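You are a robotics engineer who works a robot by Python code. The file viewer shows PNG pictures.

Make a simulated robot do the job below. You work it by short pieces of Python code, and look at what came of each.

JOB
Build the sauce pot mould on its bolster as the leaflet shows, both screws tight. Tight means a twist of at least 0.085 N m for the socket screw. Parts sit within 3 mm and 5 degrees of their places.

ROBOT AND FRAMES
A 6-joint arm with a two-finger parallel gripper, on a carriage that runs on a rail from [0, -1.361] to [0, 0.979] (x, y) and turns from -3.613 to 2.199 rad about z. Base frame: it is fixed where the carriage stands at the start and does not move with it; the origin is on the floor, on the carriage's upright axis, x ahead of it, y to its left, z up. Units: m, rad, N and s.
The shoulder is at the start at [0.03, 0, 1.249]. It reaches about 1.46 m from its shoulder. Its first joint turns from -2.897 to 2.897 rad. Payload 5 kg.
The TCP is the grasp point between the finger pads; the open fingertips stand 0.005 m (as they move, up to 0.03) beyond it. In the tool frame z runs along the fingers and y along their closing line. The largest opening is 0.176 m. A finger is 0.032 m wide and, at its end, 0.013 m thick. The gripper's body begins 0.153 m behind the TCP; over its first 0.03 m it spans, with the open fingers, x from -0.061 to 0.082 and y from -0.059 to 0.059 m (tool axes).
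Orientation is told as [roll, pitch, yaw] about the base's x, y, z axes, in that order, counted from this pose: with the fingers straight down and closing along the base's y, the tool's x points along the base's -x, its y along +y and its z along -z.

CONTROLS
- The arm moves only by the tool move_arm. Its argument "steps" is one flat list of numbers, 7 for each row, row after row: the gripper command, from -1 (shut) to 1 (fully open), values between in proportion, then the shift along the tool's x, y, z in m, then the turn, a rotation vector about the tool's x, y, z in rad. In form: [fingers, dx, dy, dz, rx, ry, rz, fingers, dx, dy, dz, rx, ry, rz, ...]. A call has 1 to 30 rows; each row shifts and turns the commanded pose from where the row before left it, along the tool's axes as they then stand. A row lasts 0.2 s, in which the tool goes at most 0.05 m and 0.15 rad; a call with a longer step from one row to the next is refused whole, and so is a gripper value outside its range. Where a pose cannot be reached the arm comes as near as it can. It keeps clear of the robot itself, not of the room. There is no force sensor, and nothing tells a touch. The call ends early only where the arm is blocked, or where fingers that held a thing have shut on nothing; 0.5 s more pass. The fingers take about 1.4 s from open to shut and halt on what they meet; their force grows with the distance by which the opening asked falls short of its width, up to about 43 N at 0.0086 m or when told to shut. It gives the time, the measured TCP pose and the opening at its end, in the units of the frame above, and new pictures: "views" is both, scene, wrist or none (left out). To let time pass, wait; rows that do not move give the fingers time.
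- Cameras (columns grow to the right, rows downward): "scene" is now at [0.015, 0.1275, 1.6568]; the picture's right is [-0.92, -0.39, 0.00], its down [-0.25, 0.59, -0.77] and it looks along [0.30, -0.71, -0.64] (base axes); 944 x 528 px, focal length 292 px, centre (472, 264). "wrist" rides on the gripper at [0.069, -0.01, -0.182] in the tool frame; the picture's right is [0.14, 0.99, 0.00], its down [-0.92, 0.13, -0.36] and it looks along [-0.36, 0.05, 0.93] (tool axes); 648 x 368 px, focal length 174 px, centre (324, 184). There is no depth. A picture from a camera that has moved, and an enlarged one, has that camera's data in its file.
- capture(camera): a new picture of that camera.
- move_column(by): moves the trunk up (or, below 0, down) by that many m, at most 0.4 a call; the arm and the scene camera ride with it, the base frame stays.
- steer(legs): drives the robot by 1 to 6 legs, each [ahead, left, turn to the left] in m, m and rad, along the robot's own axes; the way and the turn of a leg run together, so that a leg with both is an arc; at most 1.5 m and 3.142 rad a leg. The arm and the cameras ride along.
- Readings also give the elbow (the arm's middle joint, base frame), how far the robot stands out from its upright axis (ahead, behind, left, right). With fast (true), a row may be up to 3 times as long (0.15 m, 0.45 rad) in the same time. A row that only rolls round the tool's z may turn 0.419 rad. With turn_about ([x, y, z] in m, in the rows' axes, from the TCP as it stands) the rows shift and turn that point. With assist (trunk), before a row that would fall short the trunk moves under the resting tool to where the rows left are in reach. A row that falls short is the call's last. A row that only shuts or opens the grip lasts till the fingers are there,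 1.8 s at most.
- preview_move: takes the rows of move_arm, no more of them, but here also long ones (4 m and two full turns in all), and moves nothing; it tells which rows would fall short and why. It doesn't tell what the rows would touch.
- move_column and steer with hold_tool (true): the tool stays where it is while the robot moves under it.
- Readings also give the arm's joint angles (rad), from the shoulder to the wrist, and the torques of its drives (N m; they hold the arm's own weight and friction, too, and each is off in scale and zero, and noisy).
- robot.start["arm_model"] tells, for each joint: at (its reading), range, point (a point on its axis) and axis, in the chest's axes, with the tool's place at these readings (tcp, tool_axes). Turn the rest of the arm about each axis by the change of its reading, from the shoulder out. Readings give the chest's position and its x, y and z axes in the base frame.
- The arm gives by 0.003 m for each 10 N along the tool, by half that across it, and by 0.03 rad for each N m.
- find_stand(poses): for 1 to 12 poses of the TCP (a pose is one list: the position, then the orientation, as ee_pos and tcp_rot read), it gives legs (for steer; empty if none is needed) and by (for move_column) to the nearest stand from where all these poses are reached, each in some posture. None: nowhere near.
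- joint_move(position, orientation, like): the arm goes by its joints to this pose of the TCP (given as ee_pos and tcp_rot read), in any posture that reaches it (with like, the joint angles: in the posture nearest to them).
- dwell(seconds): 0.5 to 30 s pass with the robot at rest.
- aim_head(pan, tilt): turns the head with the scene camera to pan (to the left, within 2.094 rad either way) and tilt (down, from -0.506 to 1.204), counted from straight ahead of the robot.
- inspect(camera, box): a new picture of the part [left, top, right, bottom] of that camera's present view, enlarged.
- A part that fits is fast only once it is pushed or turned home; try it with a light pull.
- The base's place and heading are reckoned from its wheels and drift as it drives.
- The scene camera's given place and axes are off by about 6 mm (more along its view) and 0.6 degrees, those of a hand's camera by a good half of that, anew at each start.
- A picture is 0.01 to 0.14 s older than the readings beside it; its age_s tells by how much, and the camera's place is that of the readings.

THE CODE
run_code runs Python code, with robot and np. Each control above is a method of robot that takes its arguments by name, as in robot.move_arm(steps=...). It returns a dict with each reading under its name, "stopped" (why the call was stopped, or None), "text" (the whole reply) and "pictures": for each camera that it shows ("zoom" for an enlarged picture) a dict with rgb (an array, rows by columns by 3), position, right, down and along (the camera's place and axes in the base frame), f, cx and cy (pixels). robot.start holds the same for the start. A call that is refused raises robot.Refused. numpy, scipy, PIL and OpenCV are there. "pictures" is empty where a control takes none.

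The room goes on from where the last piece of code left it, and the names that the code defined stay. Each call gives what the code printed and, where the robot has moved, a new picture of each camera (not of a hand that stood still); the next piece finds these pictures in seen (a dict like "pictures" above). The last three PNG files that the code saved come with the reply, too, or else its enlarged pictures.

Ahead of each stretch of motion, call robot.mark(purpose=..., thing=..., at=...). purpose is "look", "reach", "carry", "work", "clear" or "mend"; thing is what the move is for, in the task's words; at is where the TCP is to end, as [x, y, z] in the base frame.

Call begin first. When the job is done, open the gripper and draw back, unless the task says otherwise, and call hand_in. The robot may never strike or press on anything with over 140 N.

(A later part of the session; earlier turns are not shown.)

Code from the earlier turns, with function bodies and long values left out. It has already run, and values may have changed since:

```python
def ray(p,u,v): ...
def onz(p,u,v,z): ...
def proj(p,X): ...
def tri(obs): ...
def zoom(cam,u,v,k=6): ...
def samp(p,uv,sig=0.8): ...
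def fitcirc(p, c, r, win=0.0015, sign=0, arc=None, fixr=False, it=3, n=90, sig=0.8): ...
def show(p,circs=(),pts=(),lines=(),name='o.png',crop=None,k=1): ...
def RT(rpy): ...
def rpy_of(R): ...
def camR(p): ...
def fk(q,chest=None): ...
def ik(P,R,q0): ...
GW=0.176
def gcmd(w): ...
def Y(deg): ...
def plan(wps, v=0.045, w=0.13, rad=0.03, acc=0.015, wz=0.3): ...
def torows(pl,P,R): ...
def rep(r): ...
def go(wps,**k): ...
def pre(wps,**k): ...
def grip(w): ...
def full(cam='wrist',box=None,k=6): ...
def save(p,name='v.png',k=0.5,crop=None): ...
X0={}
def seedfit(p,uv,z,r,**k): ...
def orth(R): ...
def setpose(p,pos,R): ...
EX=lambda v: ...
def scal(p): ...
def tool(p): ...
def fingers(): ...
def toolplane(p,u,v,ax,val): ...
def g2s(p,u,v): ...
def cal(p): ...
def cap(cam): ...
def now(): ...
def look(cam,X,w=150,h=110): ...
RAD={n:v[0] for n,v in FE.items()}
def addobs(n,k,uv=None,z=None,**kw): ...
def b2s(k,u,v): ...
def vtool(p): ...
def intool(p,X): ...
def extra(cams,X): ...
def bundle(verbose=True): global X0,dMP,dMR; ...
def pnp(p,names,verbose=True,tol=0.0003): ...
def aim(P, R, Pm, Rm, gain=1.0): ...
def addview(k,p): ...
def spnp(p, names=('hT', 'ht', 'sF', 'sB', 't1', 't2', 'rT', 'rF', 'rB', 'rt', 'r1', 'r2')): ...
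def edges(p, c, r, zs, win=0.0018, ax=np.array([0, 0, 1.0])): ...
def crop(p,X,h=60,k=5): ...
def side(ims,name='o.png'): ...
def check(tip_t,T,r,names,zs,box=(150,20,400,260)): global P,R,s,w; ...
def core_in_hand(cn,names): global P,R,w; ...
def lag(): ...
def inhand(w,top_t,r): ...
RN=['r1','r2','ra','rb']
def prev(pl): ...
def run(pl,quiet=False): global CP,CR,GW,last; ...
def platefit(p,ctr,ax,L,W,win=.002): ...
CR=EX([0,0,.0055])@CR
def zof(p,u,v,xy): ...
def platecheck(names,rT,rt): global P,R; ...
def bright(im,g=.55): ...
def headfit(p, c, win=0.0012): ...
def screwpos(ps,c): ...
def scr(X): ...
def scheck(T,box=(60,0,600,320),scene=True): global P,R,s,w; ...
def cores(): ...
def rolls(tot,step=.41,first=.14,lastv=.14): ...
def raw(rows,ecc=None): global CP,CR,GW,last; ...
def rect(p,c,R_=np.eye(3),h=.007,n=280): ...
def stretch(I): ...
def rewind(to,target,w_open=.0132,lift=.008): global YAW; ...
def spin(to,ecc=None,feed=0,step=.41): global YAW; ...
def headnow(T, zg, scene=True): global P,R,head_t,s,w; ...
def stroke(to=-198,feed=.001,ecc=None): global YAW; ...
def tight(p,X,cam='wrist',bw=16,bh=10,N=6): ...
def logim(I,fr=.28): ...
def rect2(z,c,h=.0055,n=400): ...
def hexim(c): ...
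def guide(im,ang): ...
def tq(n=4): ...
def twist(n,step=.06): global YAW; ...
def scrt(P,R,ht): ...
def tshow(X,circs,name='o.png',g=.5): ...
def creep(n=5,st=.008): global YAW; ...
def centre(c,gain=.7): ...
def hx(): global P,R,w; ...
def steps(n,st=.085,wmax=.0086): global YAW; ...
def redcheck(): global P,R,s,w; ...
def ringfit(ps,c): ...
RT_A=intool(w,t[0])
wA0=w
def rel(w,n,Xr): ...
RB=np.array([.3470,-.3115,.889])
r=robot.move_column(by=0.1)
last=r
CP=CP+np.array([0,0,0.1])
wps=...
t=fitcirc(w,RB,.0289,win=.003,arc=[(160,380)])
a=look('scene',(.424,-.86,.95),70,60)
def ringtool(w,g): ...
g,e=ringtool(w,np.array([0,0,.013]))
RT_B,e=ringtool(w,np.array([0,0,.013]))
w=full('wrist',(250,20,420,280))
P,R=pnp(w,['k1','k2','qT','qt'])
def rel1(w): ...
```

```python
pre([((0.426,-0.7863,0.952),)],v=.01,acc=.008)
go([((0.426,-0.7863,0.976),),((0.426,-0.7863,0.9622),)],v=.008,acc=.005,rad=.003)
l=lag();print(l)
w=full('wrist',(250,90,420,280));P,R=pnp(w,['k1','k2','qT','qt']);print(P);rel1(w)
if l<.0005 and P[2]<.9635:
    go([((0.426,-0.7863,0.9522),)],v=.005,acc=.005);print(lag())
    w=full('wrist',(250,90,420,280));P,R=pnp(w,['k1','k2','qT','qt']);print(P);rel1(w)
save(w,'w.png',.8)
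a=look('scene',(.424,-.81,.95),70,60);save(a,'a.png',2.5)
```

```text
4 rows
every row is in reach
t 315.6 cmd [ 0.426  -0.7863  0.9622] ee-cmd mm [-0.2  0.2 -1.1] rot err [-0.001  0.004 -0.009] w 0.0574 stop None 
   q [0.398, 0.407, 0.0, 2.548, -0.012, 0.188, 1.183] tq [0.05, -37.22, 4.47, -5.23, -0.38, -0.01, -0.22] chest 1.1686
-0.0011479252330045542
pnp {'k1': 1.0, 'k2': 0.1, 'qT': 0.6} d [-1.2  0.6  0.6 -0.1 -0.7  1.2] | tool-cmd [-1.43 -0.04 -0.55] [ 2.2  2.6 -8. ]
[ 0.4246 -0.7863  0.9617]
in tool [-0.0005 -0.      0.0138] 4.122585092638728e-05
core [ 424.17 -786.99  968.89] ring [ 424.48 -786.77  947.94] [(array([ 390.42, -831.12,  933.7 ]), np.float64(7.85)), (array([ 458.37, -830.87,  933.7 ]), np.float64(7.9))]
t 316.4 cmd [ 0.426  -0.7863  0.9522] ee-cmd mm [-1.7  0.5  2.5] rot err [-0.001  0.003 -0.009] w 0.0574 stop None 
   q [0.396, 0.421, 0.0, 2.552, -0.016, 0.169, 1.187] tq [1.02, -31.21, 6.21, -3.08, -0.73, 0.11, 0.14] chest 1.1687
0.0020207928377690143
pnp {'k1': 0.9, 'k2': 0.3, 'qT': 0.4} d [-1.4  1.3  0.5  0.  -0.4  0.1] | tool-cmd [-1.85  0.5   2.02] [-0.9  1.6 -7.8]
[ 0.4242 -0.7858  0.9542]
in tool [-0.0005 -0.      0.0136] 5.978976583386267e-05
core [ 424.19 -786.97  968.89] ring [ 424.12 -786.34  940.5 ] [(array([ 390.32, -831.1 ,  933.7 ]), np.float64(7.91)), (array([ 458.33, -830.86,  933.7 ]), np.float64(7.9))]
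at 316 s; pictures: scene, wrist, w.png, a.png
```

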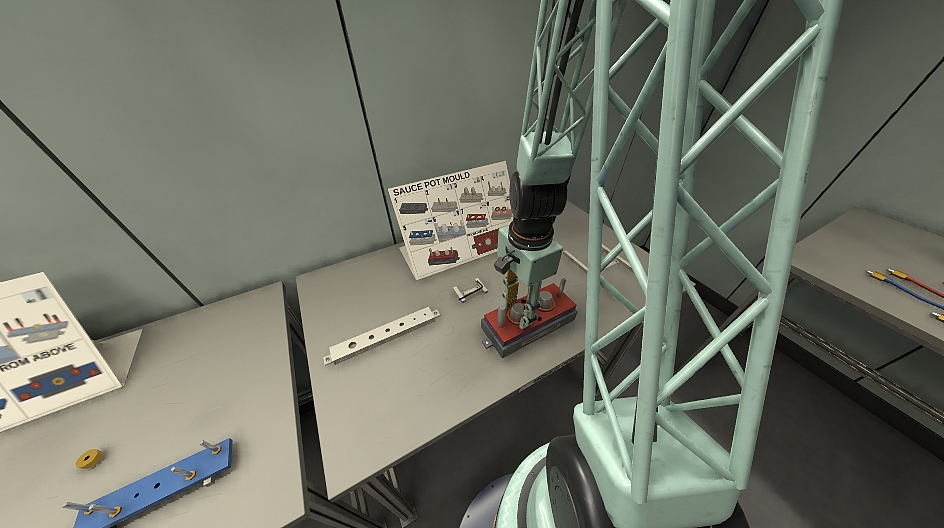

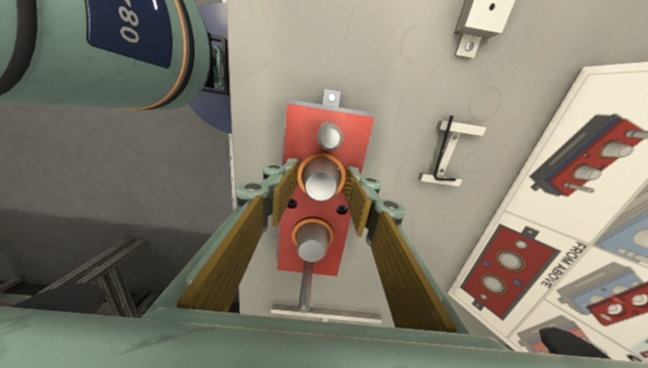

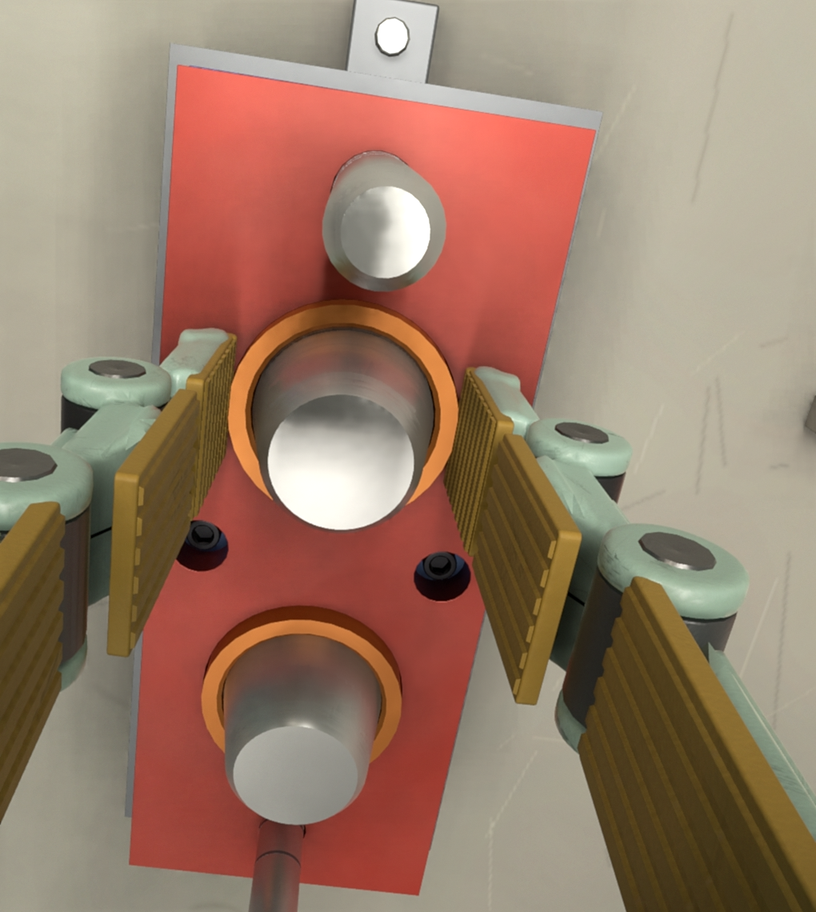

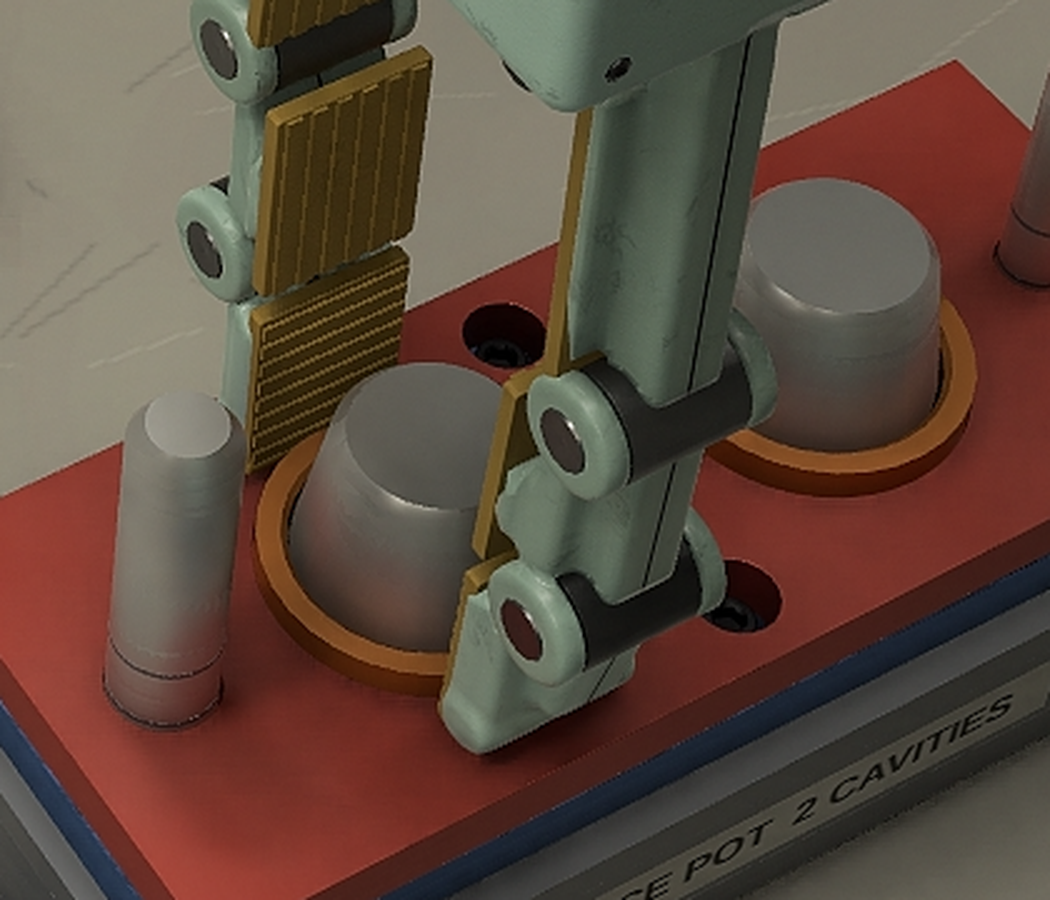

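```python
robot.mark(purpose='clear',thing='second orange ring',at=[0.455,-0.84,1.17])
run([(np.array((0.426,-0.7863,0.9548)),CR,GW),(np.array((0.426,-0.7863,0.9548)),CR,.074)])
go([((0.427,-0.7868,1.04),None,.095),((0.455,-0.84,1.17),None,.15)])
w=full('wrist',(235,85,385,215));P,R=pnp(w,['k1','k2','qT','qt'])
save(w,'w.png',1.2)
a=look('scene',(.424,-.83,.93),120,100);save(a,'a.png',1.8)
L=full('scene',(385,155,530,285));save(L,'L.png',1.6)
```

```text
t 317.3 cmd [ 0.426  -0.7863  0.9548] ee-cmd mm [-1.7  0.5 -0.1] rot err [-0.001  0.003 -0.009] w 0.0737 stop None 
   q [0.396, 0.421, 0.0, 2.553, -0.017, 0.169, 1.187] tq [-0.35, -36.87, 5.34, -5.38, -0.65, 0.02, -0.08] chest 1.1686
t 319.4 cmd [ 0.455 -0.84   1.17 ] ee-cmd mm [-2.7  0.5 -0.1] rot err [ 0.001  0.    -0.007] w 0.1498 stop None 
   q [0.482, 0.113, 0.0, 2.258, 0.002, 0.771, 1.084] tq [0.77, -27.65, 5.8, -15.62, -0.72, -0.11, -0.07] chest 1.1686
pnp {'k1': 0.7, 'qT': 0.2, 'qt': 0.4} d [-0.1 -0.1  1.2 -0.3 -0.3 -0.8] | tool-cmd [-2.13  0.21  0.45] [ 2.8  0.9 -7. ]
at 319 s; pictures: scene, wrist, w.png, a.png, L.png
```

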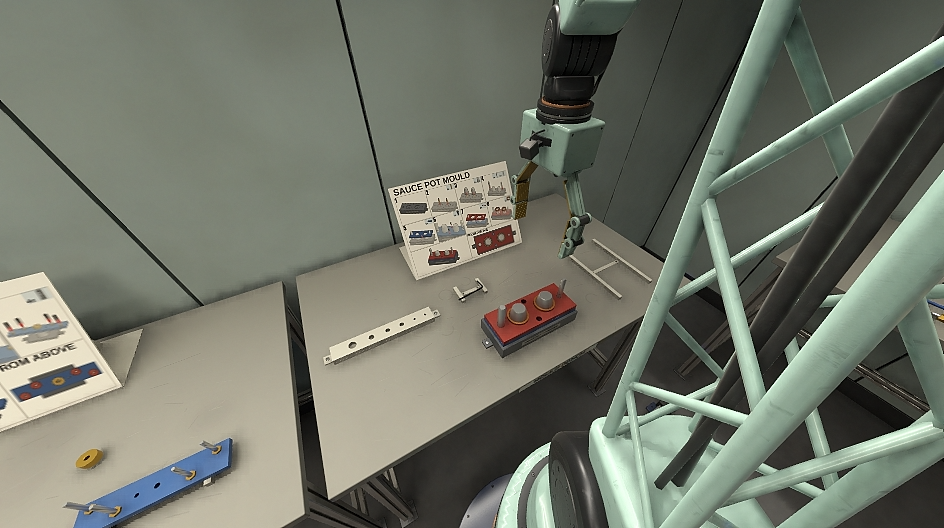

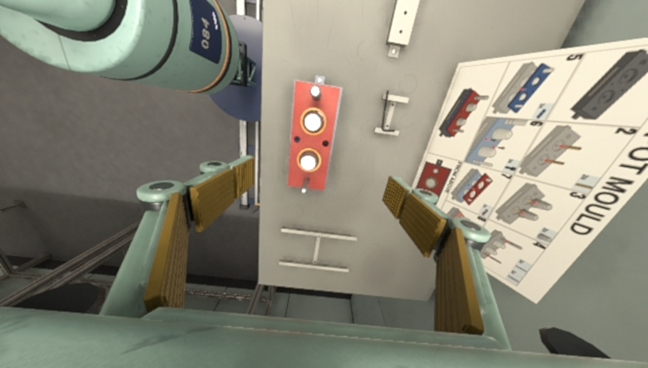

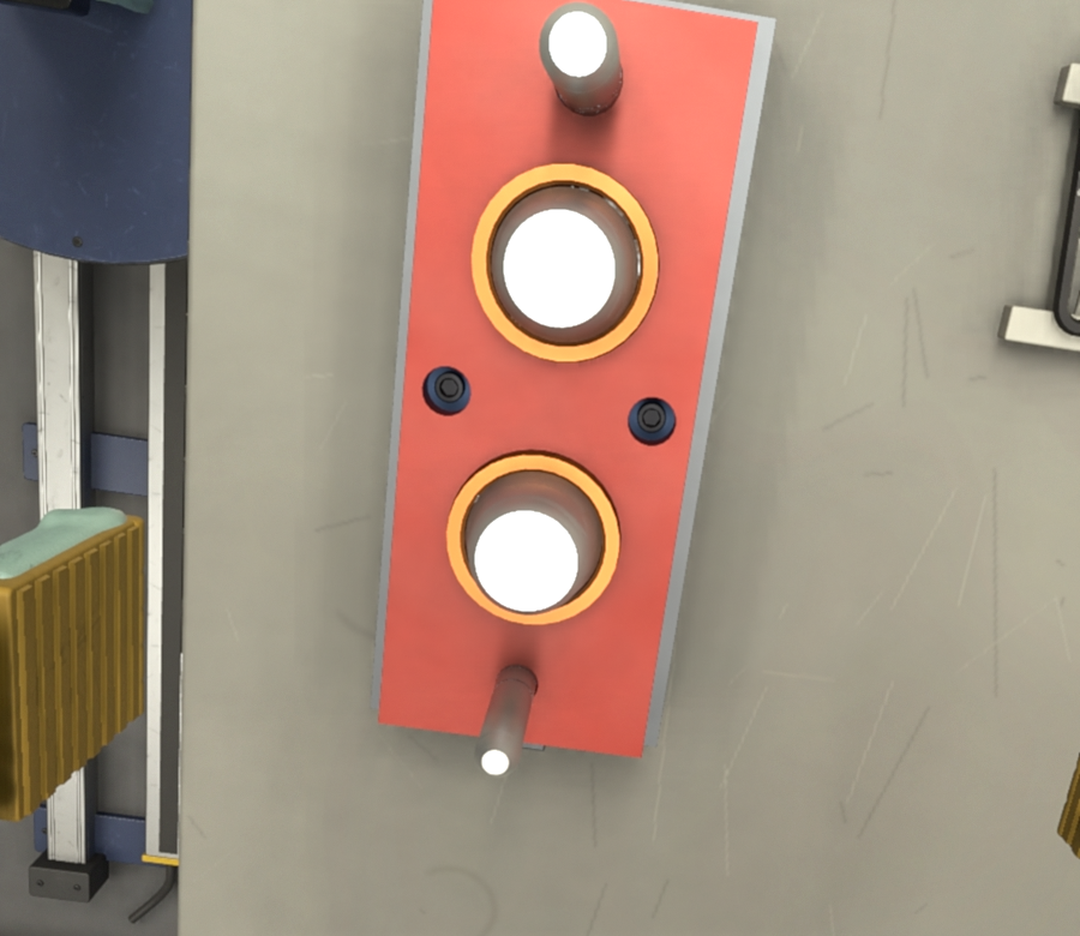

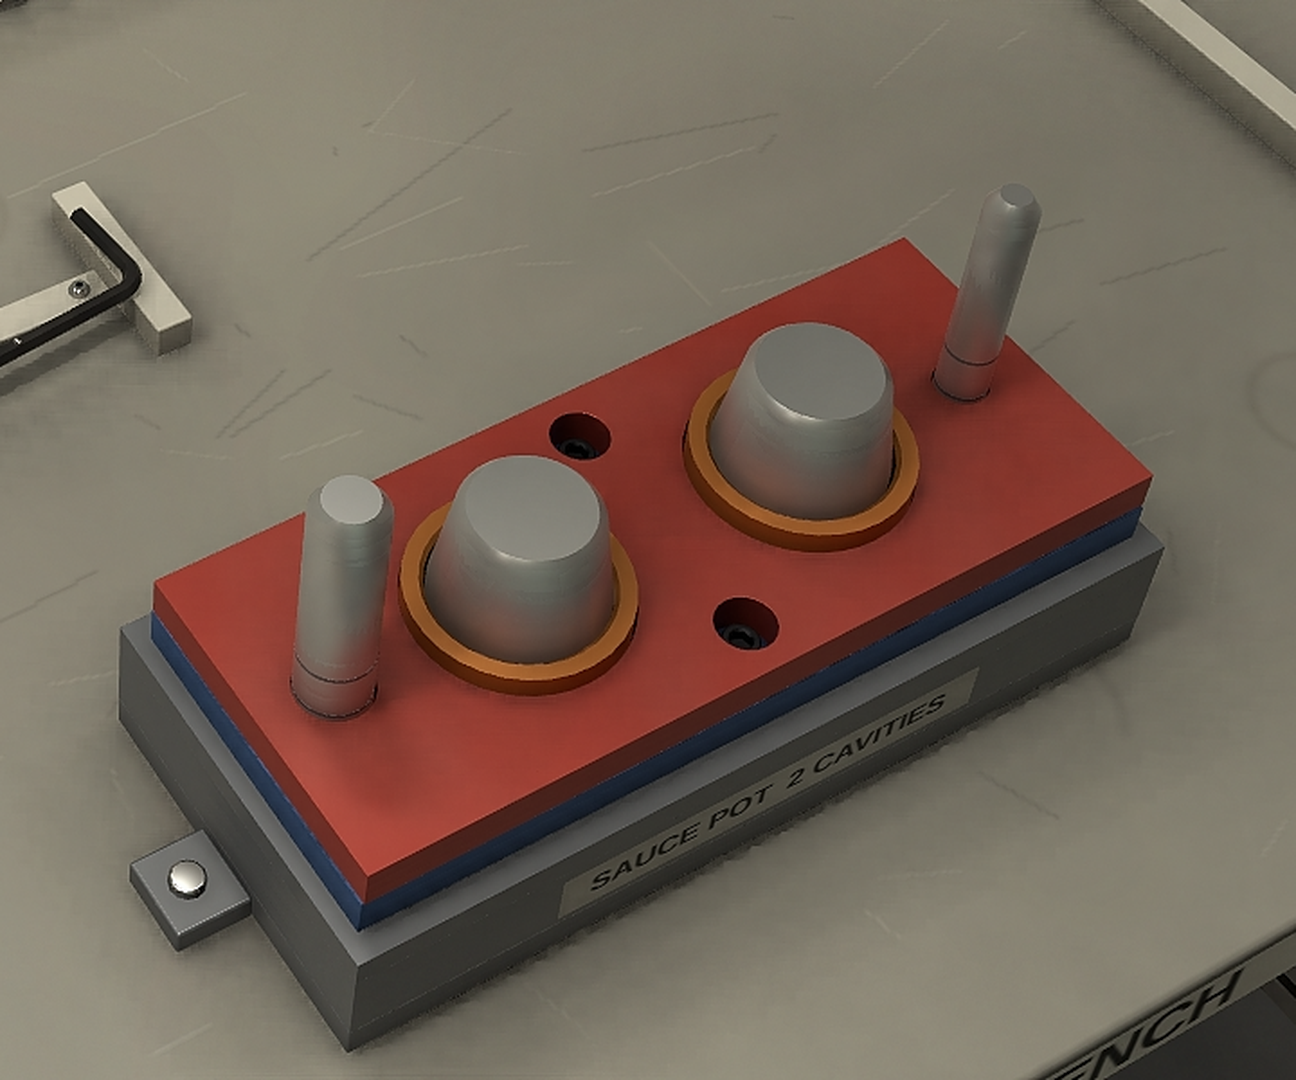

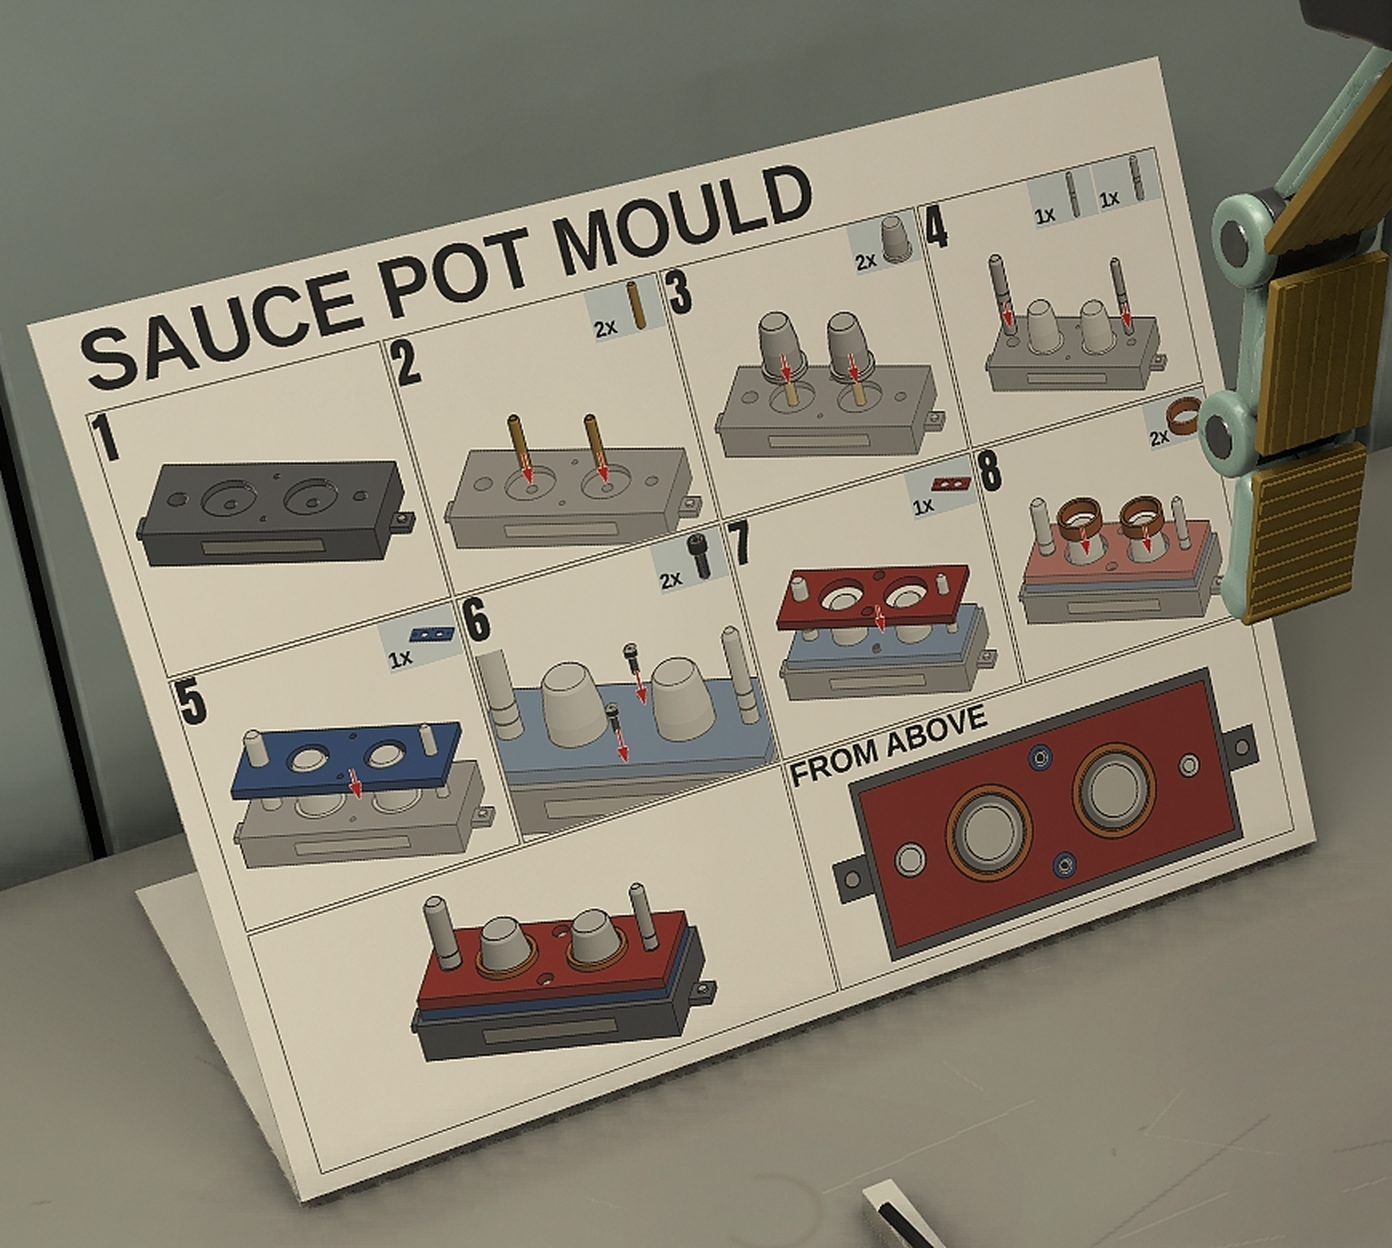

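```python
s=spnp(full('scene',(320,270,590,370)),RN+['k1','k2','qT'])
for n,c in [('ring near',(.4243,-.787,.940)),('ring far',(.4243,-.875,.940))]:
    c=np.array(c)
    for it in range(3):
        az=np.degrees(np.arctan2(*(c-s['position'])[[1,0]]))
        t1=fitcirc(w,c,.0289,win=.0015);t2=fitcirc(s,c,.0289,win=.0012,arc=[(az+70,az+290)])
        c,res=tri([(w,*proj(w,t1[0])),(s,*proj(s,t2[0]))])
    print(n,(c*1e3).round(1),(res*1e3).round(2),round(t1[1]*1e3,2),round(t2[1]*1e3,2))
for n in ['k1','k2','qT','qt']:
    t1=fitcirc(w,X0[n],RAD[n],win=.0012);t2=fitcirc(s,X0[n],RAD[n],win=.0012)
    c,res=tri([(w,*proj(w,t1[0])),(s,*proj(s,t2[0]))]);print(n,((c-X0[n])*1e3).round(1))
L=full('wrist',(425,70,500,150));save(L,'L.png',2.2)
```

```text
scene shift [ 0.47 -0.35] 7
ring near [ 424.1 -786.5  940.6] [0.23 0.23] 28.98 28.9
ring far [ 424.4 -875.1  940.6] [0.23 0.23] 29.08 28.89
k1 [-0.   0.2  0.8]
k2 [0.  0.3 0.8]
qT [ 0.1 -0.   0.6]
qt [0.3 0.4 0.5]
at 319 s; pictures: L.png
```

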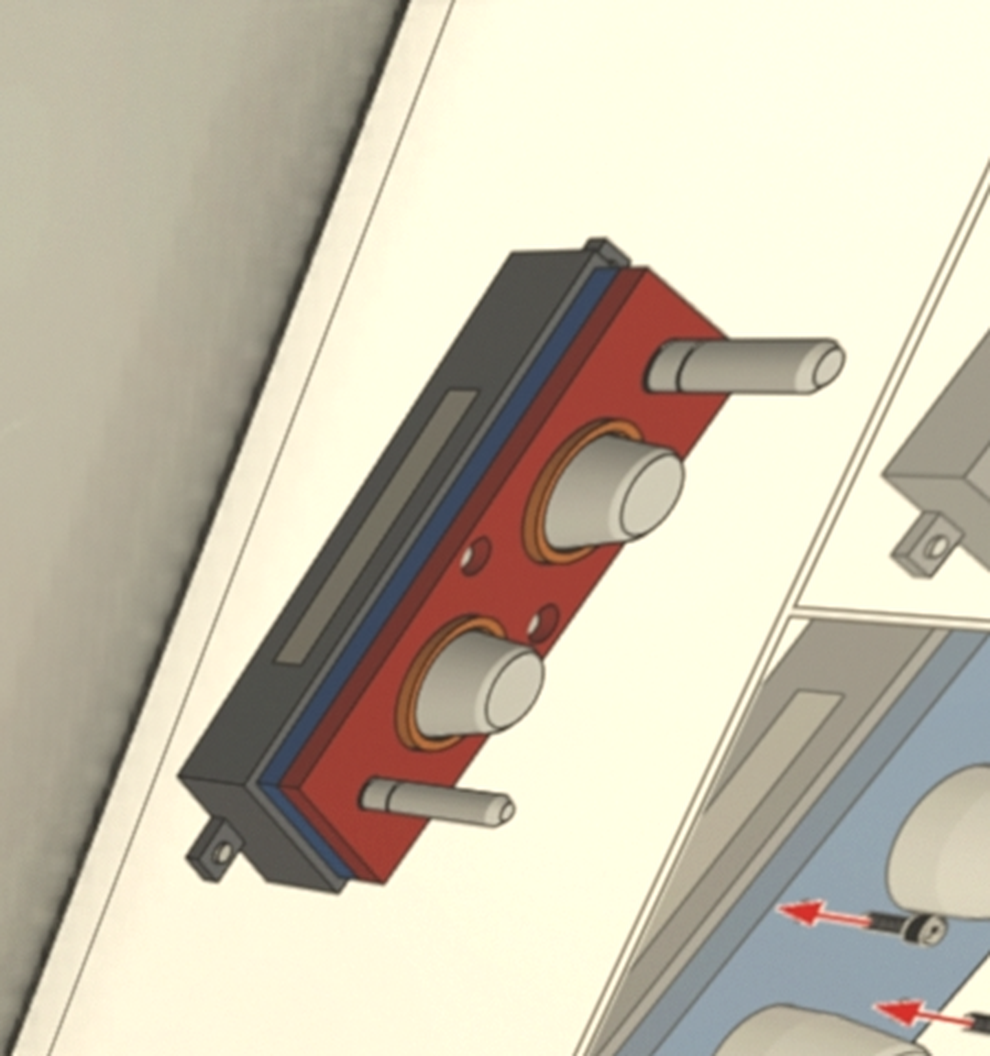

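Request:
hand_in()

```text
Handed in.
```

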